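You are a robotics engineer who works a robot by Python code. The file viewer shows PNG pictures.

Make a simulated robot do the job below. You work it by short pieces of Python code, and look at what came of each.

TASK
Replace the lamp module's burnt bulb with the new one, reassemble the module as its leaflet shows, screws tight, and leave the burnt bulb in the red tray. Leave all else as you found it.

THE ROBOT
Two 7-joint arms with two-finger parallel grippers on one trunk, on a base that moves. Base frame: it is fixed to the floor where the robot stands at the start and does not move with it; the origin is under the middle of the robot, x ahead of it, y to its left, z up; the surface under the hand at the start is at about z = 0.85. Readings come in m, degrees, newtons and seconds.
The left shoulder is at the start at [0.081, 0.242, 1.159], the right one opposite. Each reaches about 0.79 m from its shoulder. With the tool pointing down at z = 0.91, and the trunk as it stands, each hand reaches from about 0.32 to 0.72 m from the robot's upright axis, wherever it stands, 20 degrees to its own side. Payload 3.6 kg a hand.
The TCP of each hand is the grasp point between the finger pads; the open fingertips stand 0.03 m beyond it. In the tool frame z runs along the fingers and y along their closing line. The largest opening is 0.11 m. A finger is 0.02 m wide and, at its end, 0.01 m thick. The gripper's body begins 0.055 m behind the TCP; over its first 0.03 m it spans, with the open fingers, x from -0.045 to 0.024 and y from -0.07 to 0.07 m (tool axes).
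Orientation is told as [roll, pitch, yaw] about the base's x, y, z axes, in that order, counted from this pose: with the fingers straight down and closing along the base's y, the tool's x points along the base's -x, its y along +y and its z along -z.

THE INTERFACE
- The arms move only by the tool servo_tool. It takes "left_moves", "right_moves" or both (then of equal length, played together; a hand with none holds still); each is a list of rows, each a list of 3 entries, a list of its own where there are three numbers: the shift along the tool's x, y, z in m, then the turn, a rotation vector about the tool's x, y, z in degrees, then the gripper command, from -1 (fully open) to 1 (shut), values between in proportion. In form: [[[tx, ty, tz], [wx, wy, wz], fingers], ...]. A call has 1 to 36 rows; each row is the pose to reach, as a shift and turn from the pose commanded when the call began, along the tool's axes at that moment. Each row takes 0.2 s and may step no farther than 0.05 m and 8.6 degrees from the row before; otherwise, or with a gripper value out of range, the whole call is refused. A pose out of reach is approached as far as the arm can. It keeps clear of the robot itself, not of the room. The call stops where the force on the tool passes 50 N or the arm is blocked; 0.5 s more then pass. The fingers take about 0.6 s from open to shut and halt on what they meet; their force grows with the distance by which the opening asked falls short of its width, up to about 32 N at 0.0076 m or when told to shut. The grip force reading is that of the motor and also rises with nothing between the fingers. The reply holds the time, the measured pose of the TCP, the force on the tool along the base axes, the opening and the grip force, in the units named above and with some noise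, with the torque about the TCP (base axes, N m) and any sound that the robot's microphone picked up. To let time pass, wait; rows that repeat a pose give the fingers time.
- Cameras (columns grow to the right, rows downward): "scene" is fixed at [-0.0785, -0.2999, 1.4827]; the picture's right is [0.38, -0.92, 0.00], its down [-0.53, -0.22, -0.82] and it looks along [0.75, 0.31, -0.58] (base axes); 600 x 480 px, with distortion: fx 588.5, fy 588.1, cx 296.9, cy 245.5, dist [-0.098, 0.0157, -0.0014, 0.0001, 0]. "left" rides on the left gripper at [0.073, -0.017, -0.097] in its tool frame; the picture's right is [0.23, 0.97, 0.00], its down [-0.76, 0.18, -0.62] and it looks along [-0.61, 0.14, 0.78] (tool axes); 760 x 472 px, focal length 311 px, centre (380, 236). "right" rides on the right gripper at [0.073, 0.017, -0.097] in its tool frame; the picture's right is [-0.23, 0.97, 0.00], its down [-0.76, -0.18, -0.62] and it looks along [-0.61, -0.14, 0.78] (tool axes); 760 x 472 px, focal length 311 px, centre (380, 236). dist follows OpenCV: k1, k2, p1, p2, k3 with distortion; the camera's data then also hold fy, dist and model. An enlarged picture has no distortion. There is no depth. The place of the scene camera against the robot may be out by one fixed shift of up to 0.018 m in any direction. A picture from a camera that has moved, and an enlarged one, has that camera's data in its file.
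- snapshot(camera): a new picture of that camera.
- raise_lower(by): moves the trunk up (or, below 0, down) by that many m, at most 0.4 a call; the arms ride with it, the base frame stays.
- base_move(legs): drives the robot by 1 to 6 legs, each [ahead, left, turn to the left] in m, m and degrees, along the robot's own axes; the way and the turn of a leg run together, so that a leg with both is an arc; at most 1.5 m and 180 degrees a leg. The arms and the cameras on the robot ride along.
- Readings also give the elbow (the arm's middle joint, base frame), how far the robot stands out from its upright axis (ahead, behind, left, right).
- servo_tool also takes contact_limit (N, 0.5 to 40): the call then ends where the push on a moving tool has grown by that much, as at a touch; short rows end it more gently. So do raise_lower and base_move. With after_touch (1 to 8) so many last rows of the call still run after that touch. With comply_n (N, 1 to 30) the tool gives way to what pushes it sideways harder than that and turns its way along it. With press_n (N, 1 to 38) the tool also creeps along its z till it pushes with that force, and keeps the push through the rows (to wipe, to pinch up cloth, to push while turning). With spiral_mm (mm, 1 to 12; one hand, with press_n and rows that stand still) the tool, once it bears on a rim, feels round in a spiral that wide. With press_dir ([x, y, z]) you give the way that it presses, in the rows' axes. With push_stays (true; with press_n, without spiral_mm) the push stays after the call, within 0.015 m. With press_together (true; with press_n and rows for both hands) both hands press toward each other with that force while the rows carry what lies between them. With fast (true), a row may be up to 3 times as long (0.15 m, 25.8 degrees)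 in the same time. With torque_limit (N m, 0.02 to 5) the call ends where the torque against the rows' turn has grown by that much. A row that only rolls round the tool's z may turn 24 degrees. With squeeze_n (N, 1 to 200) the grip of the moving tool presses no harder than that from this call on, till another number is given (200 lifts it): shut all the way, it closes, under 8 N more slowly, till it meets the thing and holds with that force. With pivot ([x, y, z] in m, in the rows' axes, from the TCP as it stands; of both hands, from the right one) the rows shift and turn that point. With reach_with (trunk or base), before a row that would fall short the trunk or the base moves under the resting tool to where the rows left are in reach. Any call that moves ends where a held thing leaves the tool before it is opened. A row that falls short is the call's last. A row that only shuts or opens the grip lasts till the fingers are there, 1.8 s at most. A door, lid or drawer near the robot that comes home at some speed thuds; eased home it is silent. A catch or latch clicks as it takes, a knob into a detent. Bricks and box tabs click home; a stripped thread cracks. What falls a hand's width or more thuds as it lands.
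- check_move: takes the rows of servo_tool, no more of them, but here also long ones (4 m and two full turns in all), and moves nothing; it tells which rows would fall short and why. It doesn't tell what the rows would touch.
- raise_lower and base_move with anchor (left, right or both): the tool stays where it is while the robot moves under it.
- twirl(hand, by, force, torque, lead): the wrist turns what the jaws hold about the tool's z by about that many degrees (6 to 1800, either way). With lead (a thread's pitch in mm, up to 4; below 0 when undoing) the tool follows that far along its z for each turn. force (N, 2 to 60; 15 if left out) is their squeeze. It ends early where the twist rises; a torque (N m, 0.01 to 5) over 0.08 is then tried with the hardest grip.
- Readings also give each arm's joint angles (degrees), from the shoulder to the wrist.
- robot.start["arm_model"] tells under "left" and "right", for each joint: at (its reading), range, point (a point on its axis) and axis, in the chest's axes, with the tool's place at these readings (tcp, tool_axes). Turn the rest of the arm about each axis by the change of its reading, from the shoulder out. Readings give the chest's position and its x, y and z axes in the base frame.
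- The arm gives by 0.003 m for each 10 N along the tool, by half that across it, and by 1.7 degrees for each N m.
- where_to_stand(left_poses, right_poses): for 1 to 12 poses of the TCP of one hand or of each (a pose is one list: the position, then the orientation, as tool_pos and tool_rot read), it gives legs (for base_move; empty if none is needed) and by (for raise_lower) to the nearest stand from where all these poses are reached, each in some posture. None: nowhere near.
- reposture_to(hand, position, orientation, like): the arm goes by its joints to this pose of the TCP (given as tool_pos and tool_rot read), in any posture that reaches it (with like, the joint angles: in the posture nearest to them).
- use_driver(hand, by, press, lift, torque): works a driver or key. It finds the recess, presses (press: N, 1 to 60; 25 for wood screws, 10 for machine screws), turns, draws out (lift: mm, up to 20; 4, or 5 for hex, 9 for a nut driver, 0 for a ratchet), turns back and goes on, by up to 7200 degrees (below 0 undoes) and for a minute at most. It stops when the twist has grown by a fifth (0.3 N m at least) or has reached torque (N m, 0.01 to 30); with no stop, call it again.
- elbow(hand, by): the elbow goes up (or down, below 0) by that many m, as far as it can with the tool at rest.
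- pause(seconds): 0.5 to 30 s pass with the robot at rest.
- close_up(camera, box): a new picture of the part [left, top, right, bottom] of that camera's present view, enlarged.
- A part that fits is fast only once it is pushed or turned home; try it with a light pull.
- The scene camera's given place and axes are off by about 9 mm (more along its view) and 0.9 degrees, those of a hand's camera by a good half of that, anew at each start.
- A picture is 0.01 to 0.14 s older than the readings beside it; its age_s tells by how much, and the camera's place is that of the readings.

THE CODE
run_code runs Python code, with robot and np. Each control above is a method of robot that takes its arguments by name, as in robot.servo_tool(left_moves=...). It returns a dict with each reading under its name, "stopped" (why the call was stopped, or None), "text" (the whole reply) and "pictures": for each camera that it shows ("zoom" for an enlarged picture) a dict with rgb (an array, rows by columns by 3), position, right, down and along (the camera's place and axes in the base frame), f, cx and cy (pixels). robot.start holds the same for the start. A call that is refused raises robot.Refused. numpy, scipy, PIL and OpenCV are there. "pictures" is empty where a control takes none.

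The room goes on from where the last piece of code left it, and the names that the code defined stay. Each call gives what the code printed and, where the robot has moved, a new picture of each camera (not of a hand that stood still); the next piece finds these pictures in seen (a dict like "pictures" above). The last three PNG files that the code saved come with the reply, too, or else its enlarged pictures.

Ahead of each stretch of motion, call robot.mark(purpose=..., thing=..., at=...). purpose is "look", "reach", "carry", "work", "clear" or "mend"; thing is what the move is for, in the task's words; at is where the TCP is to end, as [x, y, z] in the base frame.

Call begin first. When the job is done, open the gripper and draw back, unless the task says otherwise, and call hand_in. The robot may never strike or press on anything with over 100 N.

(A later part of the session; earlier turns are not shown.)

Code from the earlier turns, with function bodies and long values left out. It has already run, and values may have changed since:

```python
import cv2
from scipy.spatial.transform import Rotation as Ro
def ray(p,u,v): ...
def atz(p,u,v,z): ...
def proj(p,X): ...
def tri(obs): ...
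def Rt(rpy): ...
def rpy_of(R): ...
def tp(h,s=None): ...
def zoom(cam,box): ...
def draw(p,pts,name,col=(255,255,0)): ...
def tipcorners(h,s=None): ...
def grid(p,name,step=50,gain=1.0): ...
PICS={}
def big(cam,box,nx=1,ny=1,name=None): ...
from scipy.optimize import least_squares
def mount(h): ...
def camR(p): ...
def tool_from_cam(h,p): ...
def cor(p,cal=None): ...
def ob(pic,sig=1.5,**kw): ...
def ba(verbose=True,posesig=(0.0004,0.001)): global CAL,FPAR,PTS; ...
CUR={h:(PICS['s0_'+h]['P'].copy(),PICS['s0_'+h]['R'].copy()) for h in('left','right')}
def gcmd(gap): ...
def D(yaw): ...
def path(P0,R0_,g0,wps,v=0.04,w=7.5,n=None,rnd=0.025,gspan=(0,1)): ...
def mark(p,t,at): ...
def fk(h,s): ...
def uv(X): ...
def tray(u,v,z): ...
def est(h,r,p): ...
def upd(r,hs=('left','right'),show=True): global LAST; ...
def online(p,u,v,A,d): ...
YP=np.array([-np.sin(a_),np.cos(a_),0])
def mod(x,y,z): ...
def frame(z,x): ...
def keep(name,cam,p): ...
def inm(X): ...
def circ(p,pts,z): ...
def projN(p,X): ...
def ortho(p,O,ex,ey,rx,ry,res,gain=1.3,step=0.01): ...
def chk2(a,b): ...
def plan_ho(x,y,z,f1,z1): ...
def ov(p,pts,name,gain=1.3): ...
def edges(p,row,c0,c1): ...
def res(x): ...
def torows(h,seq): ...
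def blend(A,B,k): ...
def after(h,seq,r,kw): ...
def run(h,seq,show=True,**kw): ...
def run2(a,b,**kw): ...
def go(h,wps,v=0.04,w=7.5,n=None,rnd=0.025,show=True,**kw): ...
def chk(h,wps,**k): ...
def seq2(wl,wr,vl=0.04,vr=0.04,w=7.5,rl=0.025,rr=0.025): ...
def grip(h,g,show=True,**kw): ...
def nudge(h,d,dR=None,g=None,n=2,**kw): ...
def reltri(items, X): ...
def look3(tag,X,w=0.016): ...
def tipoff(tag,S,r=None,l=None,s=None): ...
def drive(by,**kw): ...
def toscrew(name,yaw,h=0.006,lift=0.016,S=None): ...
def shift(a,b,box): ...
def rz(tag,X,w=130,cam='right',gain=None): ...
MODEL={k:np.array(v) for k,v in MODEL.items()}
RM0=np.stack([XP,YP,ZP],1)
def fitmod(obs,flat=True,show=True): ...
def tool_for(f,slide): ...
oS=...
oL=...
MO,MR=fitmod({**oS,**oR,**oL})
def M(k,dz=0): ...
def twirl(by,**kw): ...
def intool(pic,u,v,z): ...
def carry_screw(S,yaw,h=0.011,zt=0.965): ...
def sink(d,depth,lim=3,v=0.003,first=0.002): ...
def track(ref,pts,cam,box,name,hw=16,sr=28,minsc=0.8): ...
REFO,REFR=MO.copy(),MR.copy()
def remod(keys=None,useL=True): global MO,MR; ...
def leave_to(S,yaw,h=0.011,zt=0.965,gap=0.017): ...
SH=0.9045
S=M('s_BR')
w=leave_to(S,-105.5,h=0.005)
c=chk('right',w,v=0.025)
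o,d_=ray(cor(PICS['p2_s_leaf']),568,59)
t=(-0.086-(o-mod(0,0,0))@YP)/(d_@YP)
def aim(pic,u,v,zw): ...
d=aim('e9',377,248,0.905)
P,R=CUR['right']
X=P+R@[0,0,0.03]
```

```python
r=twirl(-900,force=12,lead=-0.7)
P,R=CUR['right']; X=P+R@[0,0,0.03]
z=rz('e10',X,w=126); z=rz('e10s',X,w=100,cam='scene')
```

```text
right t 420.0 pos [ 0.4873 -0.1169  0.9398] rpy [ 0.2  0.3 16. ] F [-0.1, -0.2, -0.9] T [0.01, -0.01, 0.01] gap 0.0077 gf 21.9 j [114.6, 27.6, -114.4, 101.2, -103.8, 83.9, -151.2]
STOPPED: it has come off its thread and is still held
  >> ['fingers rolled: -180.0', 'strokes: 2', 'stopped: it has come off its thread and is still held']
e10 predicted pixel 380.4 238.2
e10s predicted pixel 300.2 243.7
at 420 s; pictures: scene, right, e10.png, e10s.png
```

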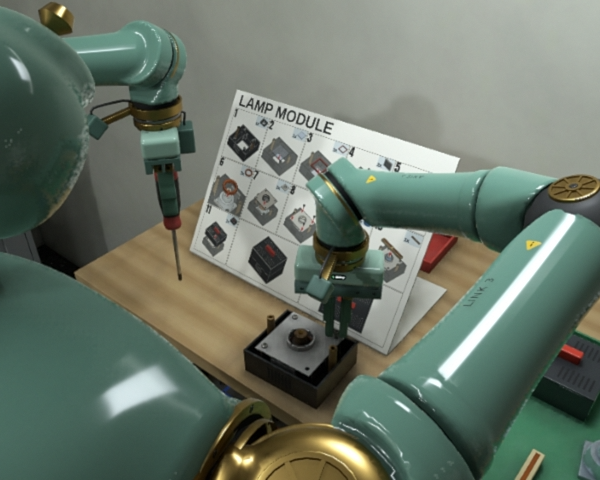

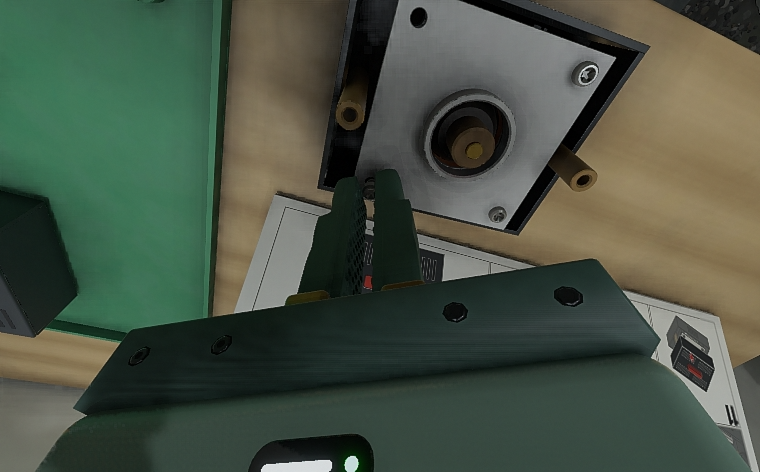

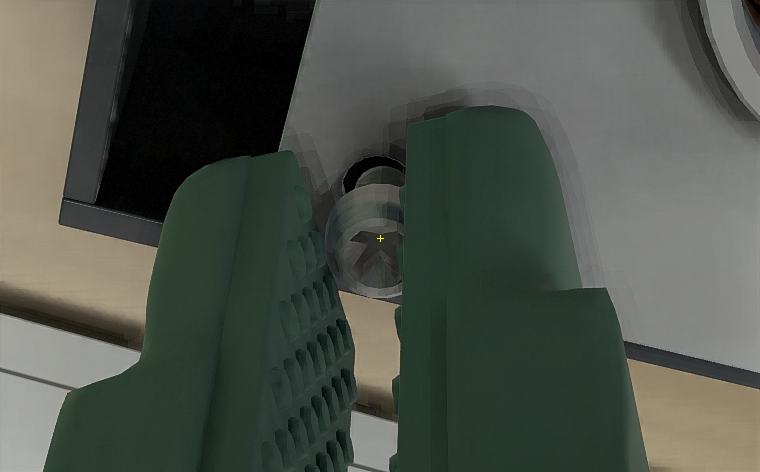

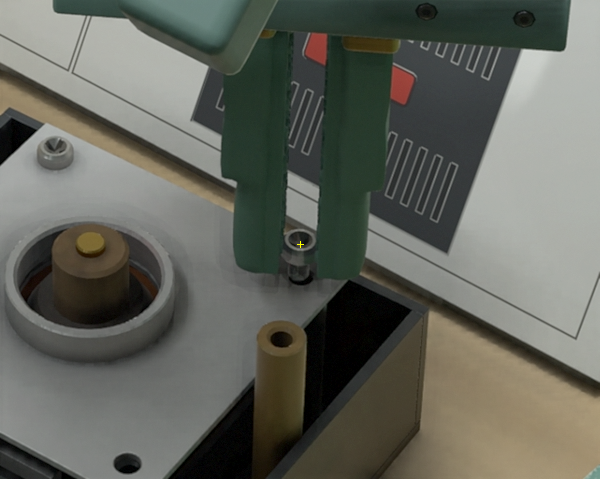

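```python
def tostand(k,yaw,thing):
    S=PTS[k]+D(yaw)@[0.0003,0.0007,0]
    w=carry_screw(S,yaw,h=0.012); c=chk('right',w,v=0.025); print(c)
    if c.startswith('every'):
        mark('carry',thing,PTS[k]+[0,0,0.031])
        go('right',w,v=0.025,rnd=0.012); rz('e4',PTS[k],w=126)
tostand('st2',-60,'screw back right')
```

```text
every row is in reach
right t 423.2 pos [ 0.4023 -0.2574  0.9025] rpy [ -0.2  -0.1 -60. ] F [-0.3, 0.2, -0.6] T [0.03, -0.01, -0.01] gap 0.0077 gf 22.0 j [112.3, 58.6, -118.2, 125.4, -119.9, 85.7, -78.9]
   err mm right [-0.7 -0.5 -1.9]
e4 predicted pixel 380.8 238.6
at 423 s; pictures: scene, right, e4.png
```

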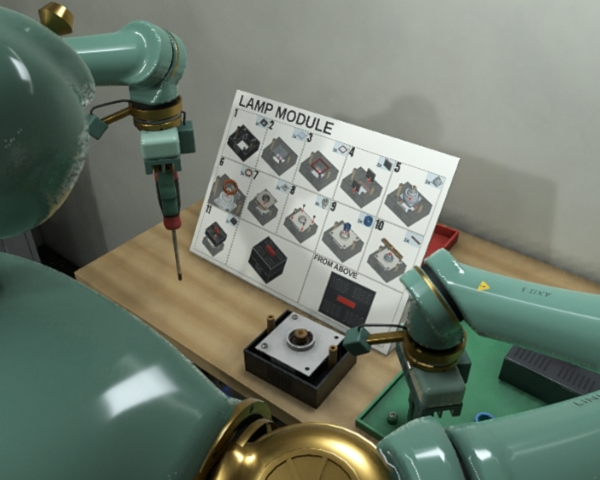

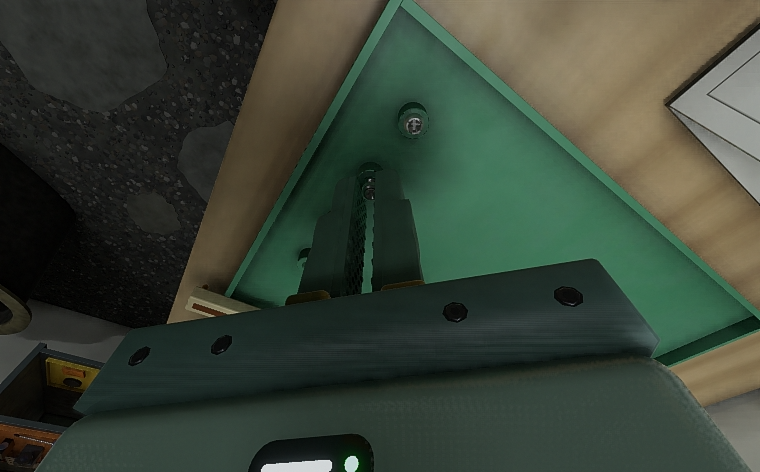

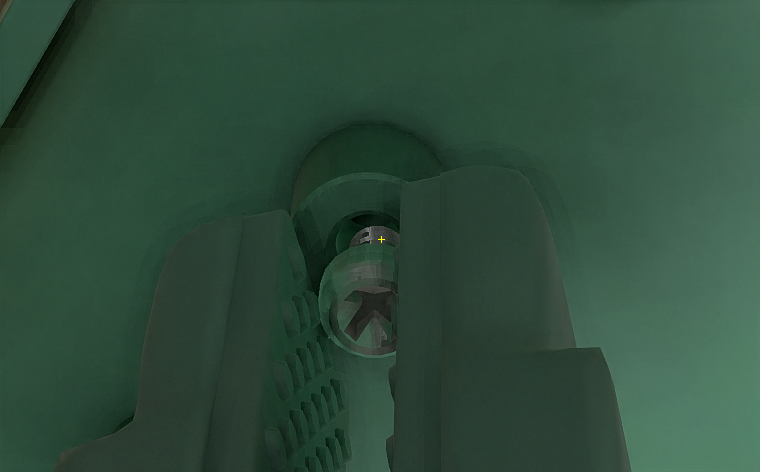

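```python
def holeoff(pic,hole,end,zh,ze=0.0388):
    P,R=CUR['right']; hz=(zh-P[2])/R[2,2]; H=intool(pic,*hole,hz); E=intool(pic,*end,ze); d=H-E; print('hole-end mm',(d*1e3).round(2)); d[2]=0; d=R@d; d[2]=0; return d
d=holeoff('e4',(372,243),(376,248),0.8624)
r=sink(0.6*d,0.013,lim=5,v=0.0028,first=0.0005)
h=CUR['right'][0][2]-0.03-0.8624; print('tips over stand',h)
def nextscrew(name,yaw,thing,prev):
    mark('clear',prev,CUR['right'][0]+[0,0,0.06])
    grip('right',gcmd(0.017),show=False)
    remod(); S=M(name); S[2]=SH
    w=leave_to(S,yaw,h=0.005); c=chk('right',w,v=0.025); print(c)
    if c.startswith('every'):
        mark('reach',thing,w[-1][0]); go('right',w,v=0.025,rnd=0.012); rz('e8',S,w=160)
    return S
if h<0.004: S=nextscrew('s_BL',-150,'screw back left','screw back right')
else: rz('e5',PTS['st2'],w=126)
```

```text
hole-end mm [-0.14 -0.42  1.28]
right t 424.8 pos [ 0.403  -0.258   0.8955] rpy [ -0.2  -0.1 -59.9] F [-1.2, -1.4, 2.3] T [0.01, 0.05, 0.01] gap 0.0077 gf 21.4 j [111.1, 58.3, -118.4, 124.8, -120.5, 84.8, -78.6]
STOPPED: stopped in row 6 (right hand): the force on the tool changed by as much as was asked; the commanded pose now lies on the row's line, as far along as the tool got
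  >> ["stopped in row 6 (right hand): the force on the tool changed by as much as was asked; the commanded pose now lies on the row's line, as far along as the tool got"]
tips over stand 0.003072300337323197
module [-0.0049  0.0012  0.85  ] turn 2.62 n 14 rms 0.14
every row is in reach
right t 429.2 pos [ 0.5033 -0.0464  0.9401] rpy [   0.1    0.1 -149.9] F [0.9, 0.1, 0.4] T [-0.02, 0.01, 0.01] gap 0.0165 gf 0.1 j [102.5, 17.8, -98.6, 90.3, -117.9, 98.7, 11.8]
   err mm right [-0.3  0.9  0.6]
e8 predicted pixel 380.5 239.6
at 429 s; pictures: scene, right, e8.png
```

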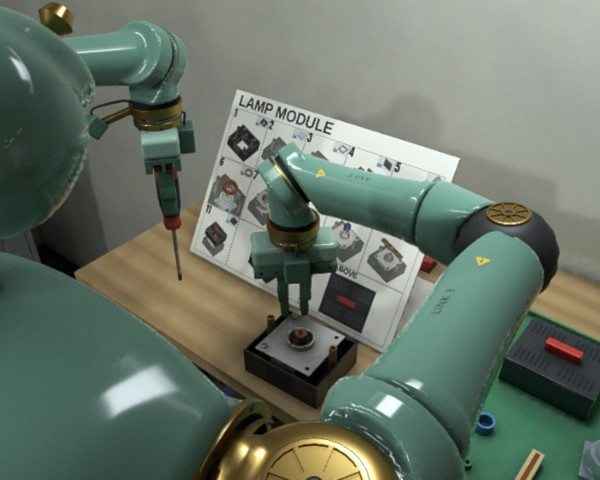

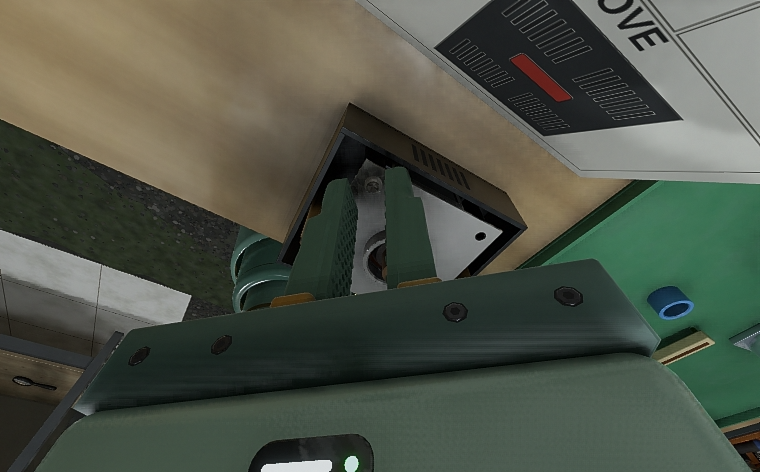

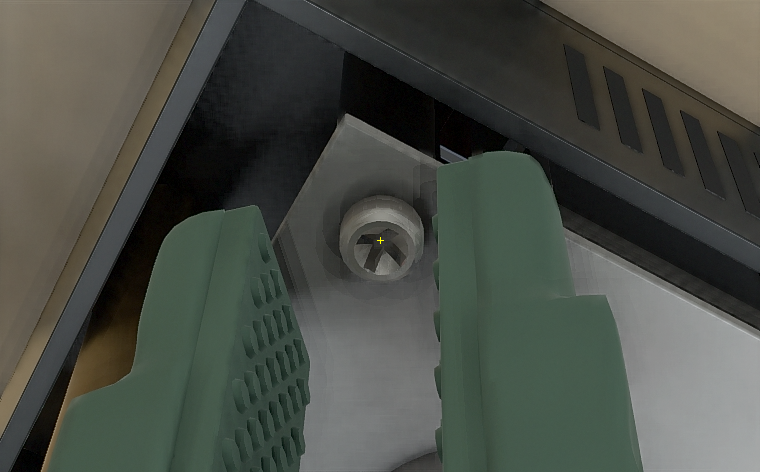

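```python
d=aim('e8',382,249,0.9047)
mark('reach','screw back left',CUR['right'][0]+d-[0,0,0.009])
r=sink(0.6*d,0.013,lim=2.5,v=0.0028)
z=rz('e9',S,w=160)
```

```text
offset mm tool [-1.3   0.76 -0.  ]
right t 430.9 pos [ 0.5019 -0.0487  0.9303] rpy [   0.1    0.2 -149.8] F [0.1, 0.1, -1.2] T [0.01, 0.01, 0.0] gap 0.0165 gf 0.0 j [101.5, 18.1, -99.0, 90.8, -118.5, 97.7, 12.4]
STOPPED: stopped in row 6 (right hand): the force on the tool changed by as much as was asked; the commanded pose now lies on the row's line, as far along as the tool got
  >> ["stopped in row 6 (right hand): the force on the tool changed by as much as was asked; the commanded pose now lies on the row's line, as far along as the tool got"]
e9 predicted pixel 380.0 237.8
at 431 s; pictures: scene, right, e9.png
```

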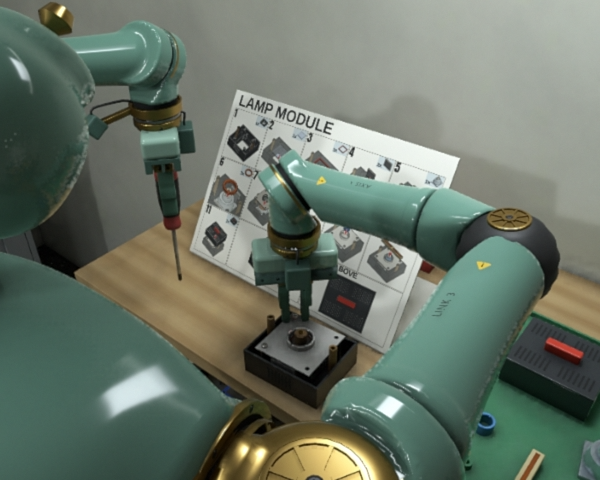

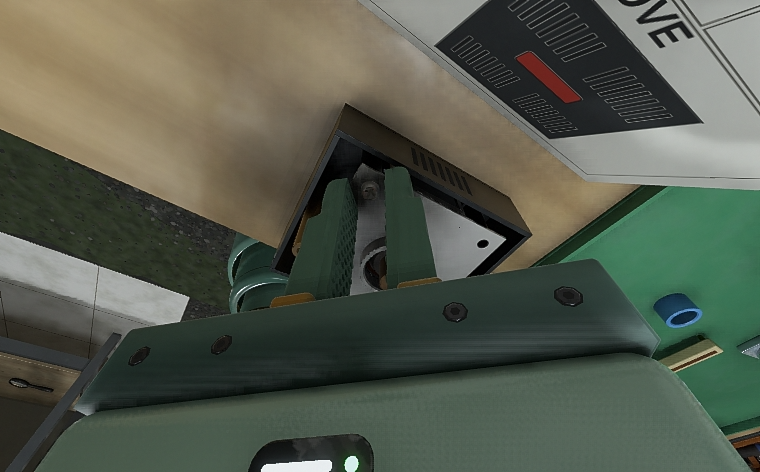

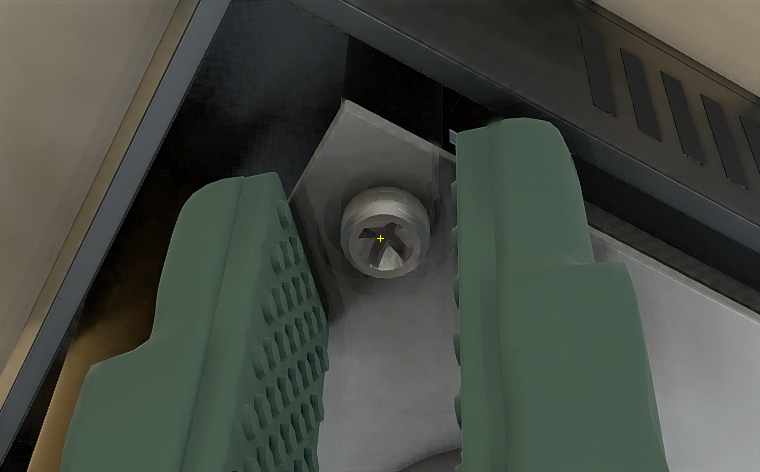

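```python
d=aim('e9',385,245,0.9047)
def spinout(thing):
    mark('work',thing,CUR['right'][0])
    r=twirl(-1800,force=12,lead=-0.7)
    if not r['stopped']:
        z=rz('e10a',CUR['right'][0]+CUR['right'][1]@[0,0,0.03],w=126)
        if CUR['right'][0][2]>0.9325: r=twirl(-900,force=12,lead=-0.7)
    P,R=CUR['right']; X=P+R@[0,0,0.03]
    z=rz('e10',X,w=126); z=rz('e10s',X,w=100,cam='scene')
if np.linalg.norm(d)>0.0013: nudge('right',0.6*d,n=1)
spinout('screw back left')
```

```text
offset mm tool [ 1.29 -0.05  0.  ]
right t 500.5 pos [ 0.5043 -0.0493  0.9362] rpy [ 0.6  0.  20.6] F [-0.3, 0.1, -0.4] T [0.03, -0.01, 0.01] gap 0.0158 gf 0.1 j [113.9, 14.8, -114.9, 90.1, -98.5, 81.6, -154.5]
  >> ['fingers rolled: -1070.0', 'strokes: 7']
e10a predicted pixel 380.4 238.2
right t 527.9 pos [ 0.5033 -0.0501  0.9397] rpy [ 0.8  0.5 10.8] F [-0.1, -0.5, 0.2] T [-0.03, -0.01, 0.0] gap 0.0075 gf 21.5 j [114.1, 15.2, -114.5, 90.2, -98.2, 82.3, -145.3]
STOPPED: it has come off its thread and is still held
  >> ['fingers rolled: -350.0', 'strokes: 3', 'stopped: it has come off its thread and is still held']
e10 predicted pixel 380.4 238.2
e10s predicted pixel 302.3 241.8
at 528 s; pictures: scene, right, e10a.png, e10.png, e10s.png
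```

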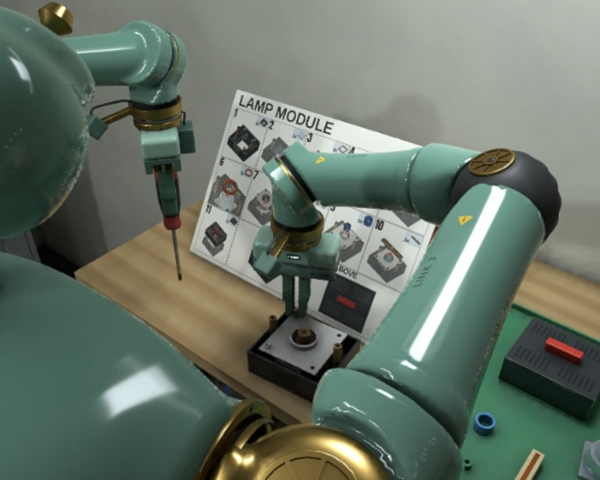

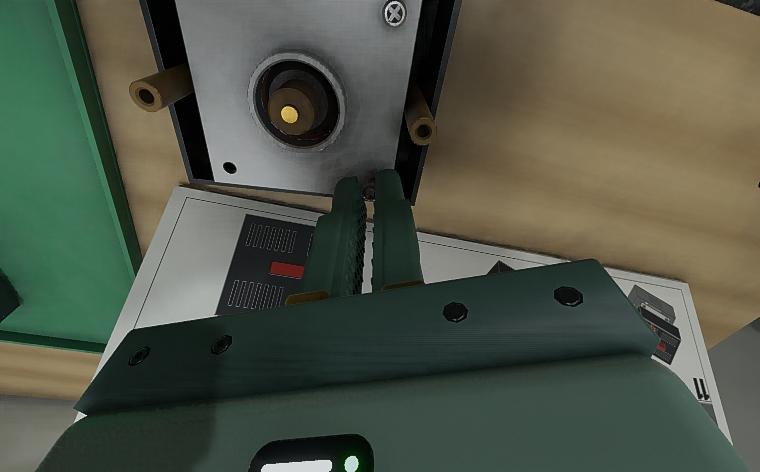

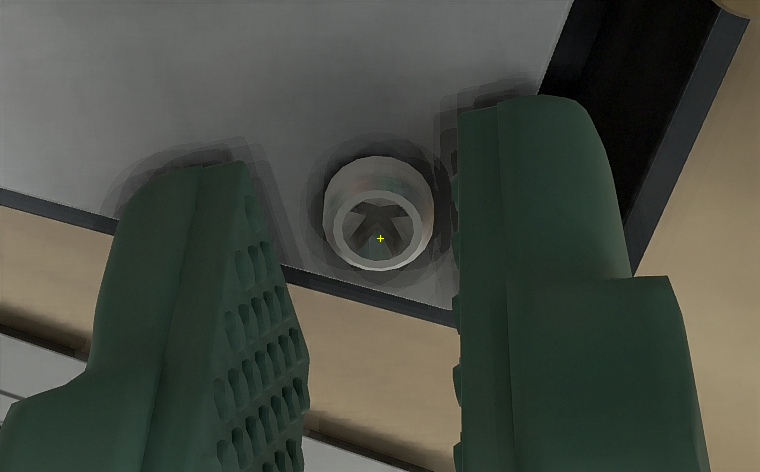

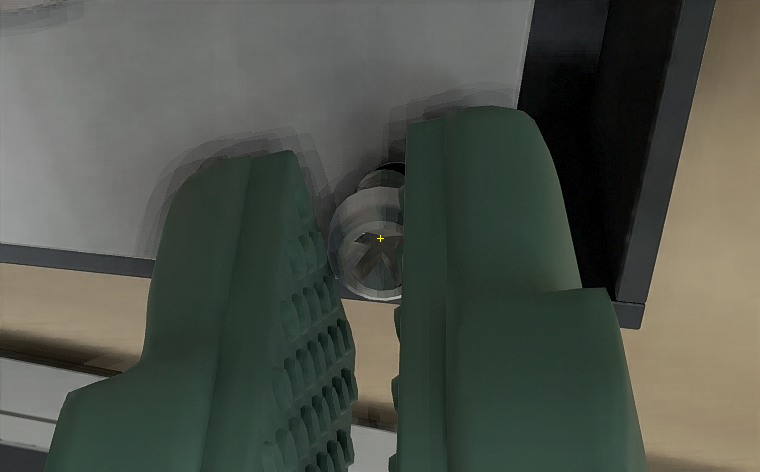

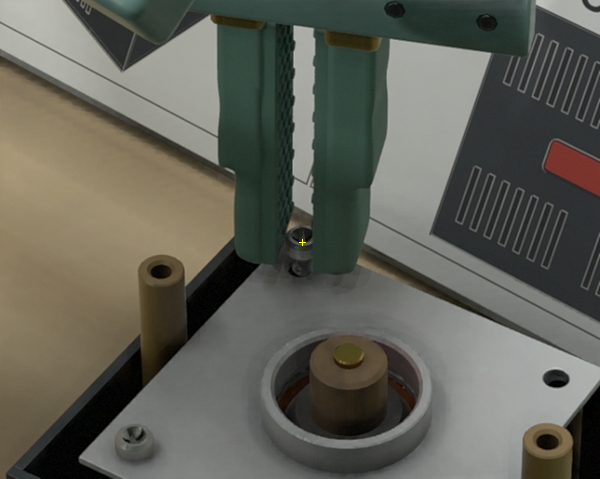

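```python
_cs=carry_screw
def carry_screw(S,yaw,h=0.011,zt=0.972): return _cs(S,yaw,h,zt)
def leave_to(S,yaw,h=0.011,zt=0.968,gap=0.017):
    w=carry_screw(S,yaw,h,zt); return [(P_,R_,gcmd(gap)) for P_,R_,_ in w]
tostand('st3',-65,'screw back left')
```

```text
every row is in reach
right t 531.3 pos [ 0.3927 -0.2907  0.9046] rpy [ -0.    0.1 -64.9] F [0.3, -0.3, -0.2] T [-0.02, -0.03, 0.0] gap 0.0075 gf 21.8 j [118.2, 64.7, -124.3, 126.9, -118.8, 84.5, -79.1]
   err mm right [0.5 0.8 0.2]
e4 predicted pixel 382.2 240.6
at 531 s; pictures: scene, right, e4.png
```

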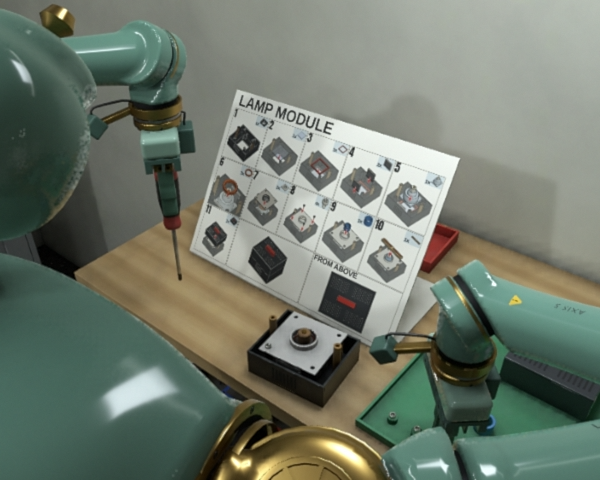

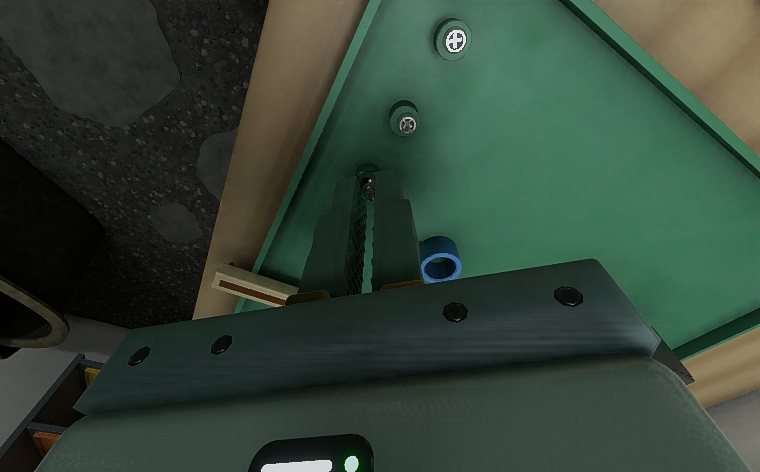

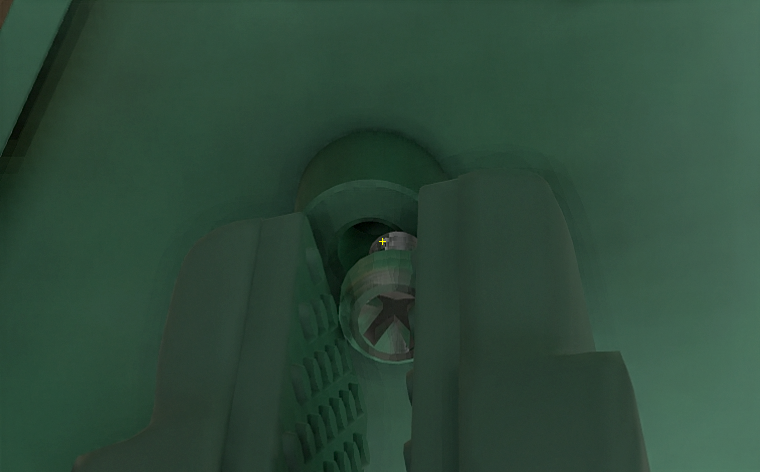

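```python
d=holeoff('e4',(372,250),(397,254),0.8624)
r=sink(0.75*d,0.015,lim=5,v=0.0028,first=0.0005)
h=CUR['right'][0][2]-0.03-0.8624; print('tips over stand',h)
if h<0.004: S=nextscrew('s_FL',-150,'screw front left','screw back left')
else: rz('e5',PTS['st3'],w=126)
```

```text
hole-end mm [-0.97 -2.53  3.43]
right t 533.2 pos [ 0.3919 -0.2925  0.8966] rpy [ -0.1   0.1 -64.8] F [-0.6, -0.2, 1.9] T [-0.03, 0.0, -0.02] gap 0.0075 gf 21.9 j [116.9, 64.9, -124.6, 126.7, -119.7, 83.5, -78.7]
STOPPED: stopped in row 7 (right hand): the force on the tool changed by as much as was asked; the commanded pose now lies on the row's line, as far along as the tool got
  >> ["stopped in row 7 (right hand): the force on the tool changed by as much as was asked; the commanded pose now lies on the row's line, as far along as the tool got"]
tips over stand 0.0041650455244997
e5 predicted pixel 381.1 241.0
at 533 s; pictures: scene, right, e5.png
```

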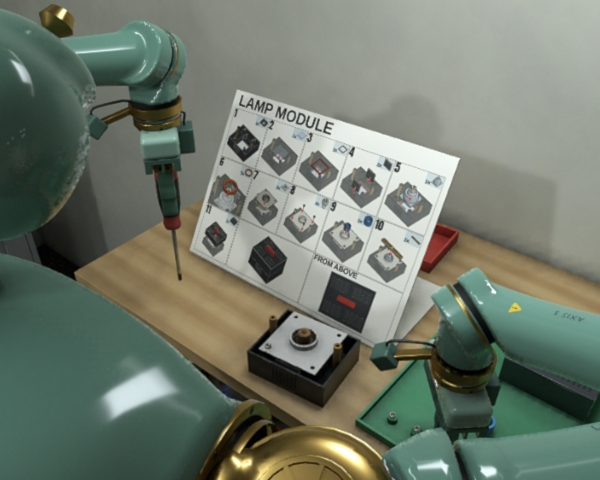

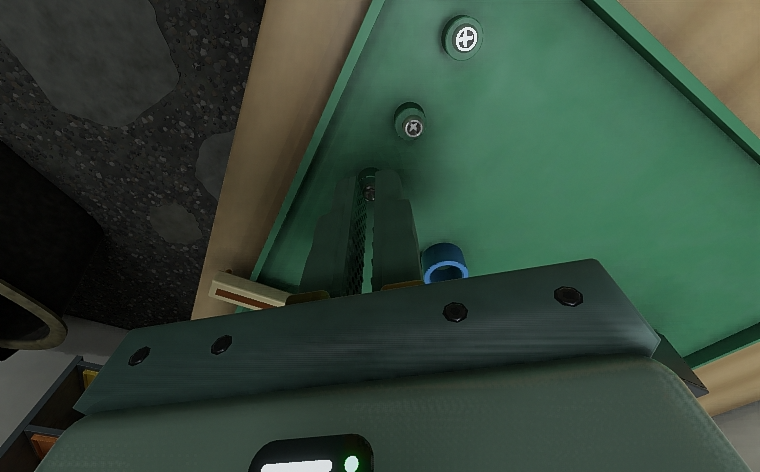

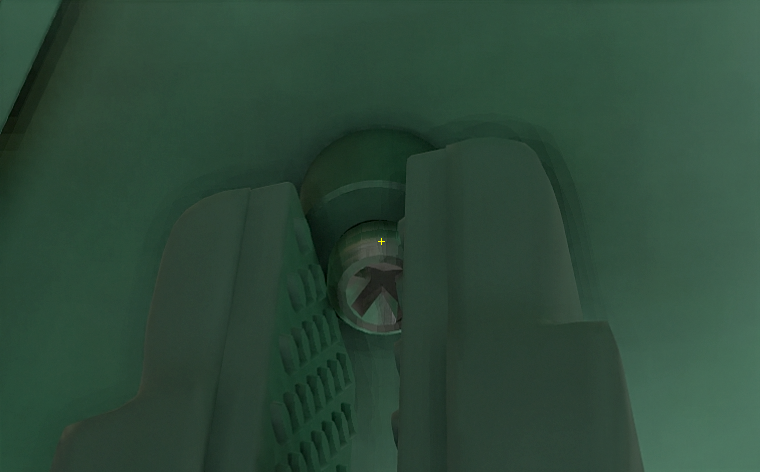

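```python
S=nextscrew('s_FL',-150,'screw front left','screw back left')
```

```text
module [-0.0012 -0.0016  0.85  ] turn 5.25 n 12 rms 1.18
every row is in reach
right t 537.3 pos [ 0.4351 -0.0359  0.9385] rpy [   0.2    0.  -150. ] F [0.3, 0.5, -0.6] T [0.01, 0.0, 0.02] gap 0.0168 gf 0.0 j [107.8, 19.0, -102.1, 106.4, -114.5, 94.5, 27.9]
   err mm right [ 0.6  0.4 -1. ]
e8 predicted pixel 381.9 238.9
at 537 s; pictures: scene, right, e8.png
```

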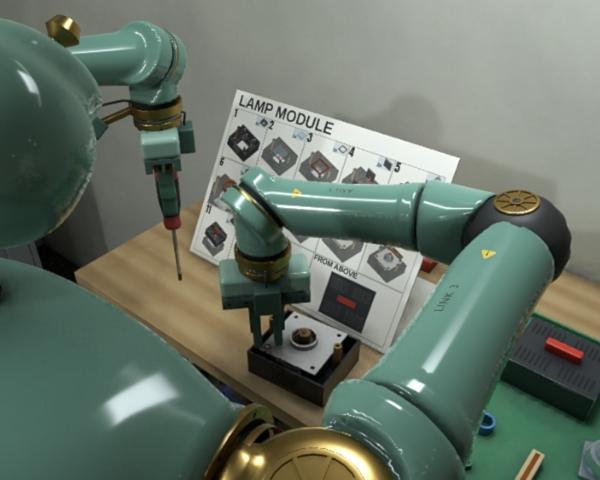

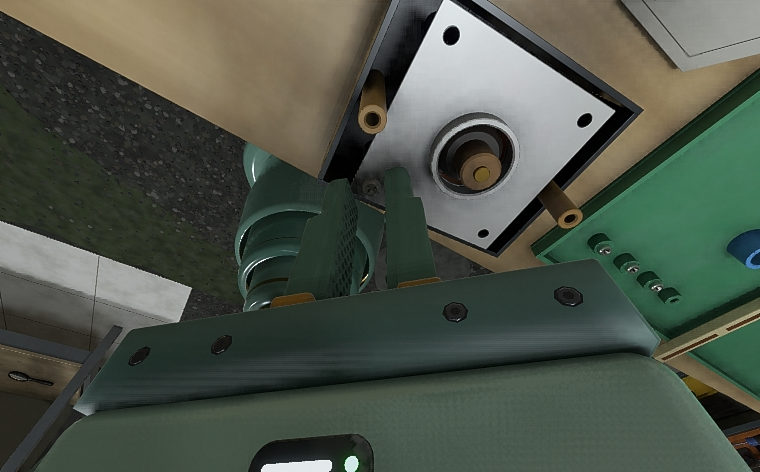

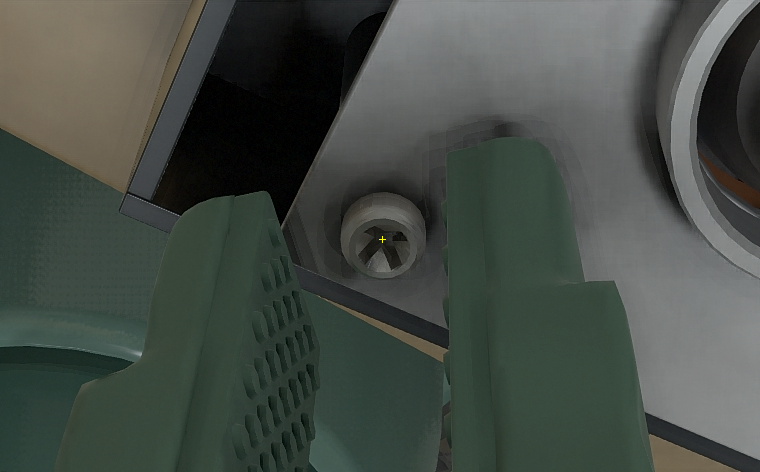

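```python
d=aim('e8',383,248,0.905)
mark('reach','screw front left',CUR['right'][0]+d-[0,0,0.008])
r=sink(0.4*d,0.012,lim=2.5,v=0.0028)
z=rz('e9',S,w=160)
```

```text
offset mm tool [-1.55 -0.18 -0.  ]
right t 539.0 pos [ 0.4336 -0.0364  0.9304] rpy [   0.2    0.1 -150. ] F [0.2, 1.1, 2.3] T [0.05, -0.01, -0.01] gap 0.0168 gf 0.1 j [106.8, 19.0, -102.6, 106.8, -115.4, 93.7, 28.6]
STOPPED: stopped in row 6 (right hand): the force on the tool changed by as much as was asked; the commanded pose now lies on the row's line, as far along as the tool got
  >> ["stopped in row 6 (right hand): the force on the tool changed by as much as was asked; the commanded pose now lies on the row's line, as far along as the tool got"]
e9 predicted pixel 380.1 237.4
at 539 s; pictures: scene, right, e9.png
```

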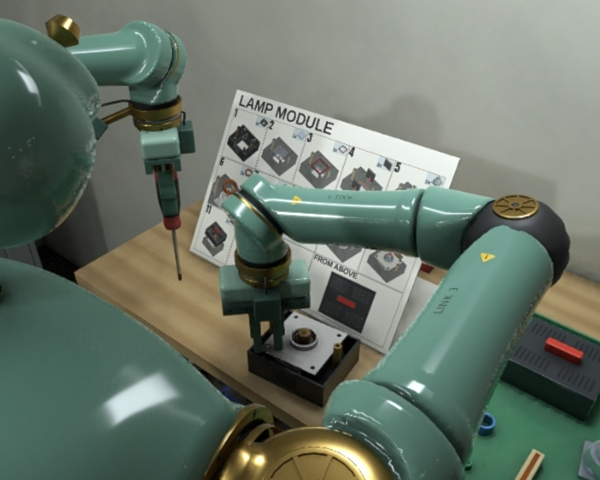

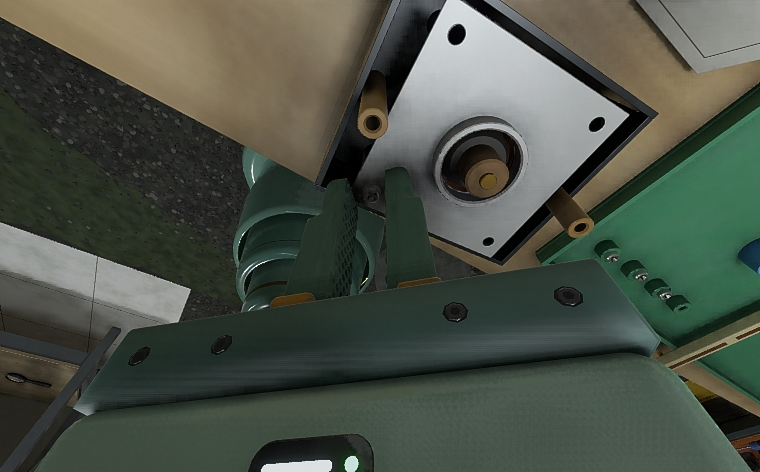

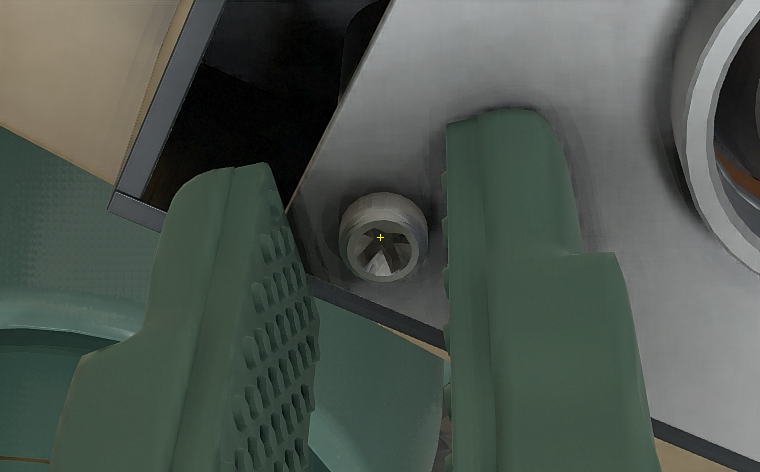

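```python
d=aim('e9',383,251,0.905)
nudge('right',0.4*d+[0,0,0.0009],n=1,g=gcmd(0.014))
spinout('screw front left')
```

```text
offset mm tool [-0.5   0.26  0.  ]
right t 539.9 pos [ 0.4325 -0.0376  0.931 ] rpy [   0.2    0.  -150. ] F [0.1, 0.8, 0.6] T [-0.01, -0.01, 0.0] gap 0.0138 gf 0.0 j [106.9, 19.2, -102.6, 107.0, -115.3, 93.8, 28.6]
   err mm right [-1.  -1.  -0.3]
right t 595.5 pos [ 0.4327 -0.0362  0.9383] rpy [ 0.7  0.5 30.5] F [-0.9, 0.4, 0.3] T [-0.03, 0.01, 0.01] gap 0.0 gf 23.6 j [118.5, 15.9, -114.3, 106.6, -99.4, 79.3, -149.0]
STOPPED: the grip shut on nothing
  >> ['fingers rolled: -900.0', 'strokes: 6', 'stopped: the grip shut on nothing']
e10 predicted pixel 380.4 238.2
e10s predicted pixel 301.6 237.8
at 596 s; pictures: scene, right, e10.png, e10s.png
```

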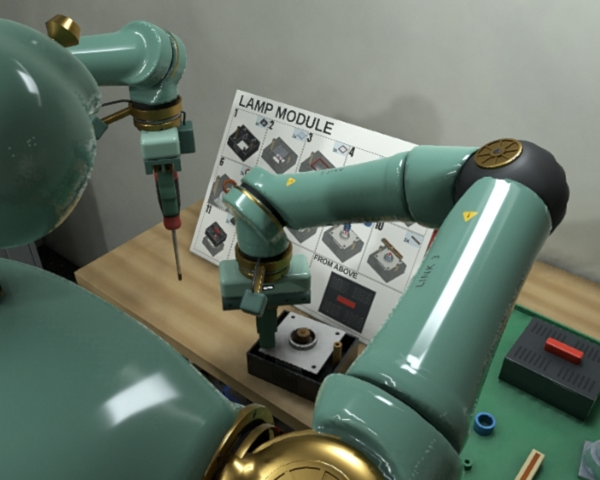

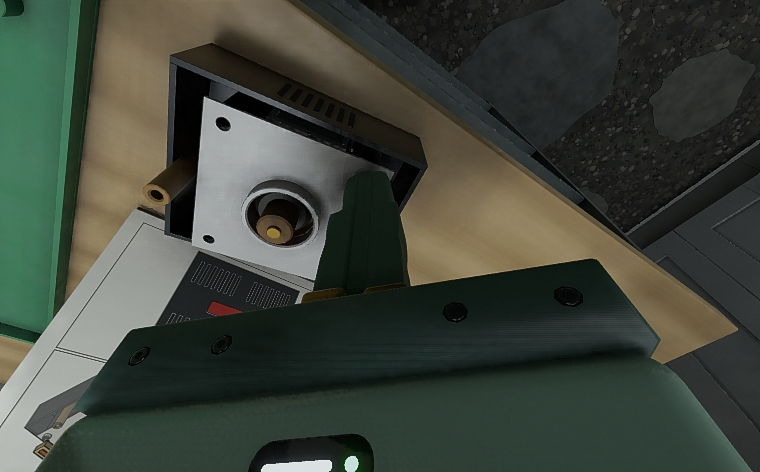

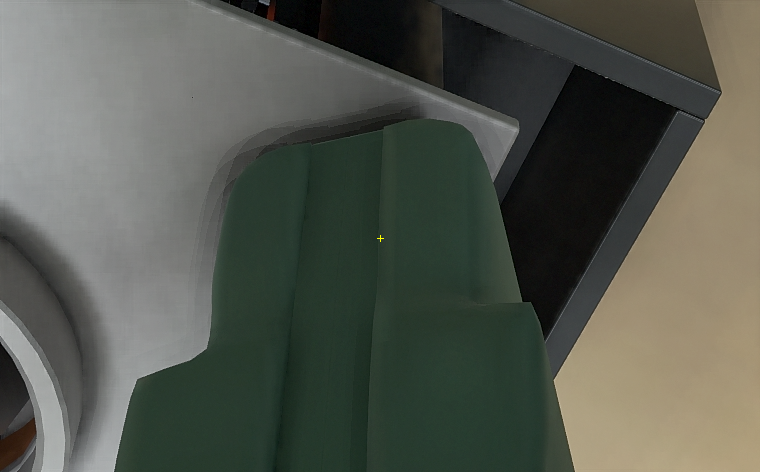

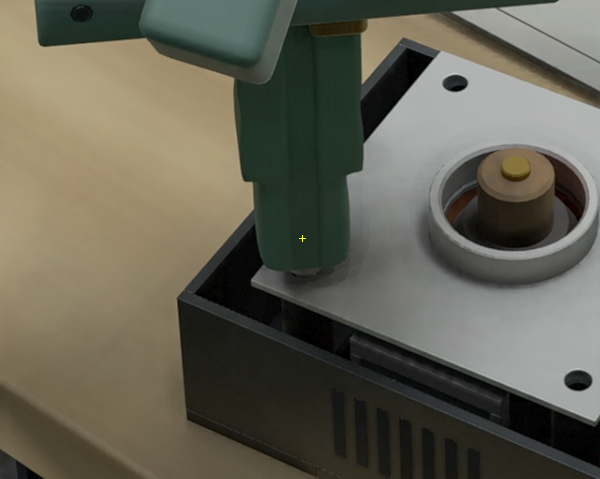

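```python
mark('mend','screw front left',CUR['right'][0]-[0,0,0.005])
grip('right',gcmd(0.017))
P,R=CUR['right']; X=P+R@[0,0,0.03]
z=rz('e10',X,w=126); z=rz('e10s',X,w=100,cam='scene')
```

```text
right t 596.1 pos [ 0.4324 -0.0367  0.9375] rpy [ 0.7  0.6 30.5] F [0.1, 0.3, -0.9] T [0.0, 0.0, -0.02] gap 0.0174 gf 0.0 j [118.4, 16.0, -114.3, 106.7, -99.4, 79.3, -148.9]
e10 predicted pixel 380.4 238.2
e10s predicted pixel 303.1 241.9
at 596 s; pictures: scene, right, e10.png, e10s.png
```

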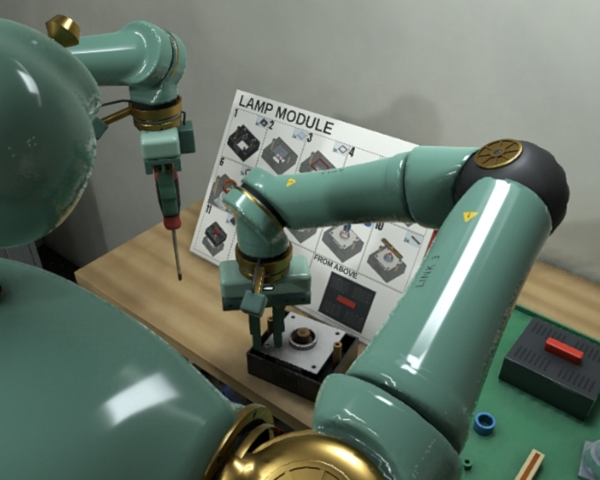

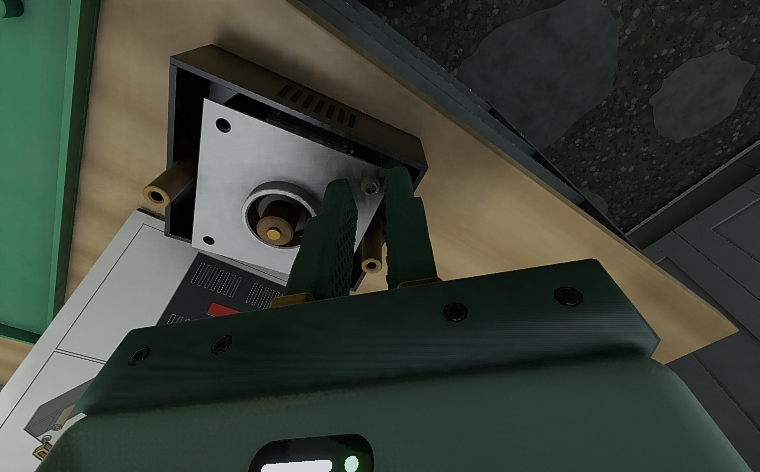

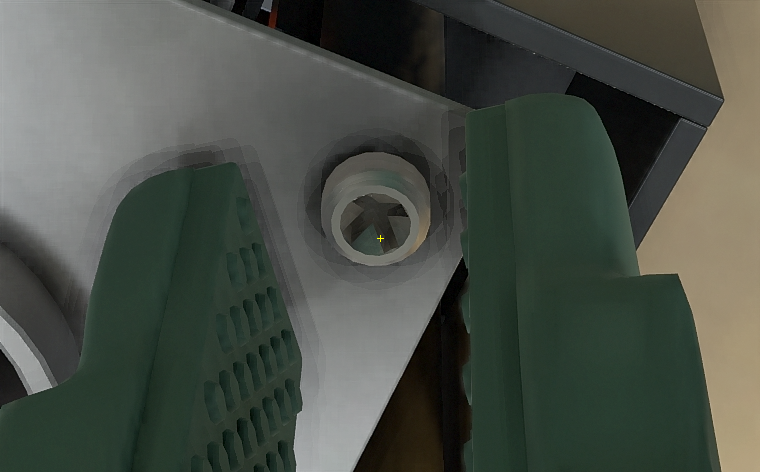

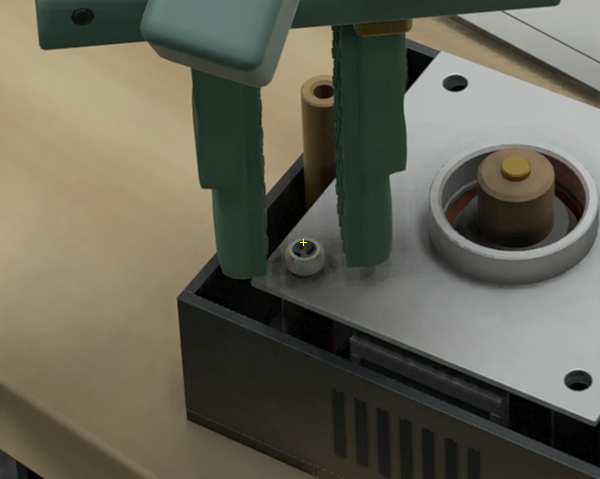

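```python
d=aim('e10',375,226,0.907)
nudge('right',0.5*d+[0,0,-0.005],n=2)
spinout('screw front left')
```

```text
offset mm tool [ 0.92 -0.23  0.01]
right t 596.8 pos [ 0.4311 -0.0374  0.9325] rpy [ 0.6  0.6 30.6] F [-0.2, -0.9, -0.5] T [-0.04, -0.02, -0.01] gap 0.0174 gf 0.0 j [117.9, 16.0, -114.7, 106.8, -99.9, 78.8, -148.5]
   err mm right [-1.2 -0.9 -0.8]
right t 612.1 pos [ 0.4331 -0.0378  0.9374] rpy [ 0.7  0.8 30.5] F [0.6, 0.2, 0.8] T [-0.02, 0.01, 0.0] gap 0.0079 gf 20.3 j [118.4, 16.1, -114.4, 106.6, -99.3, 79.5, -149.3]
STOPPED: it has come off its thread and is still held
  >> ['fingers rolled: -180.0', 'strokes: 2', 'stopped: it has come off its thread and is still held']
e10 predicted pixel 380.4 238.2
e10s predicted pixel 302.4 241.7
at 612 s; pictures: scene, right, e10.png, e10s.png
```

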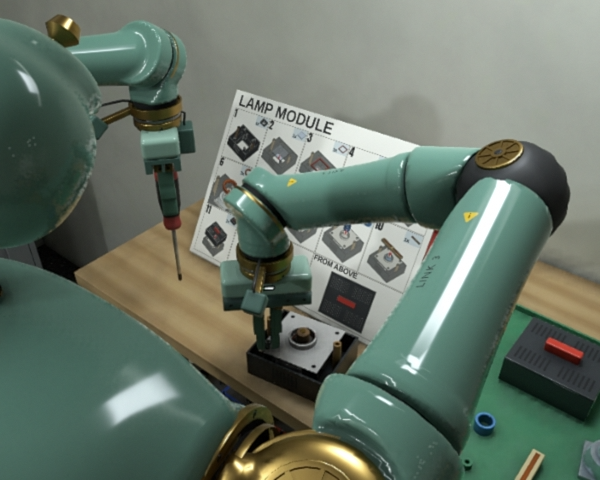

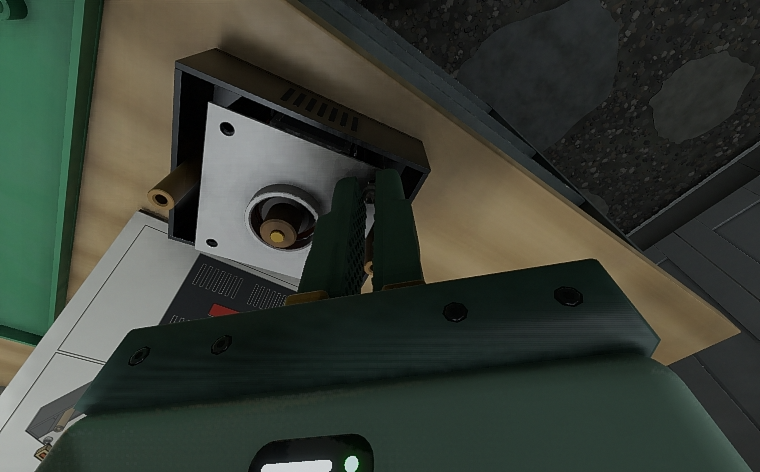

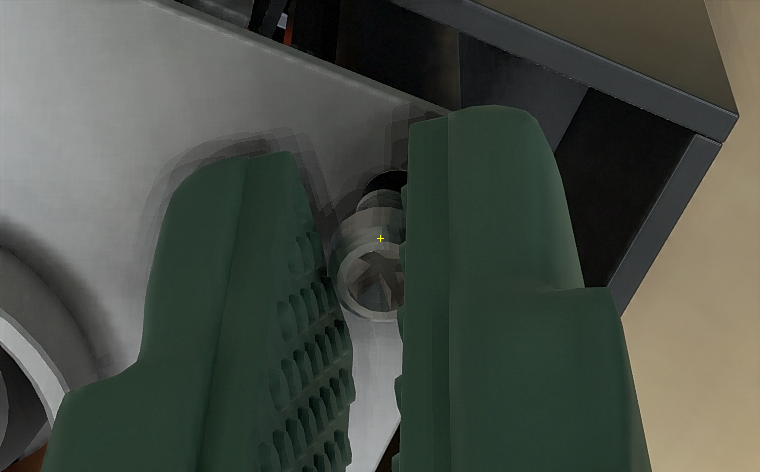

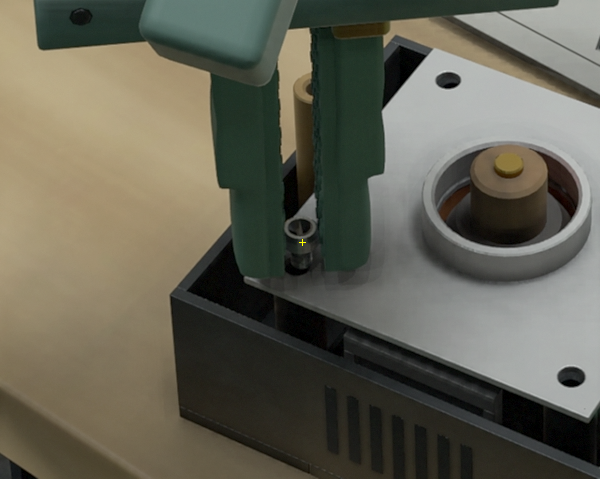

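```python
tostand('st4',-65,'screw front left')
```

```text
every row is in reach
right t 616.0 pos [ 0.3786 -0.3252  0.9064] rpy [  0.1   0.1 -64.9] F [-0.2, 1.3, 0.3] T [-0.01, 0.04, 0.0] gap 0.0079 gf 20.0 j [123.6, 73.5, -127.0, 129.5, -120.4, 88.6, -86.6]
   err mm right [-2.9  0.8  1.9]
e4 predicted pixel 383.7 239.1
at 616 s; pictures: scene, right, e4.png
```

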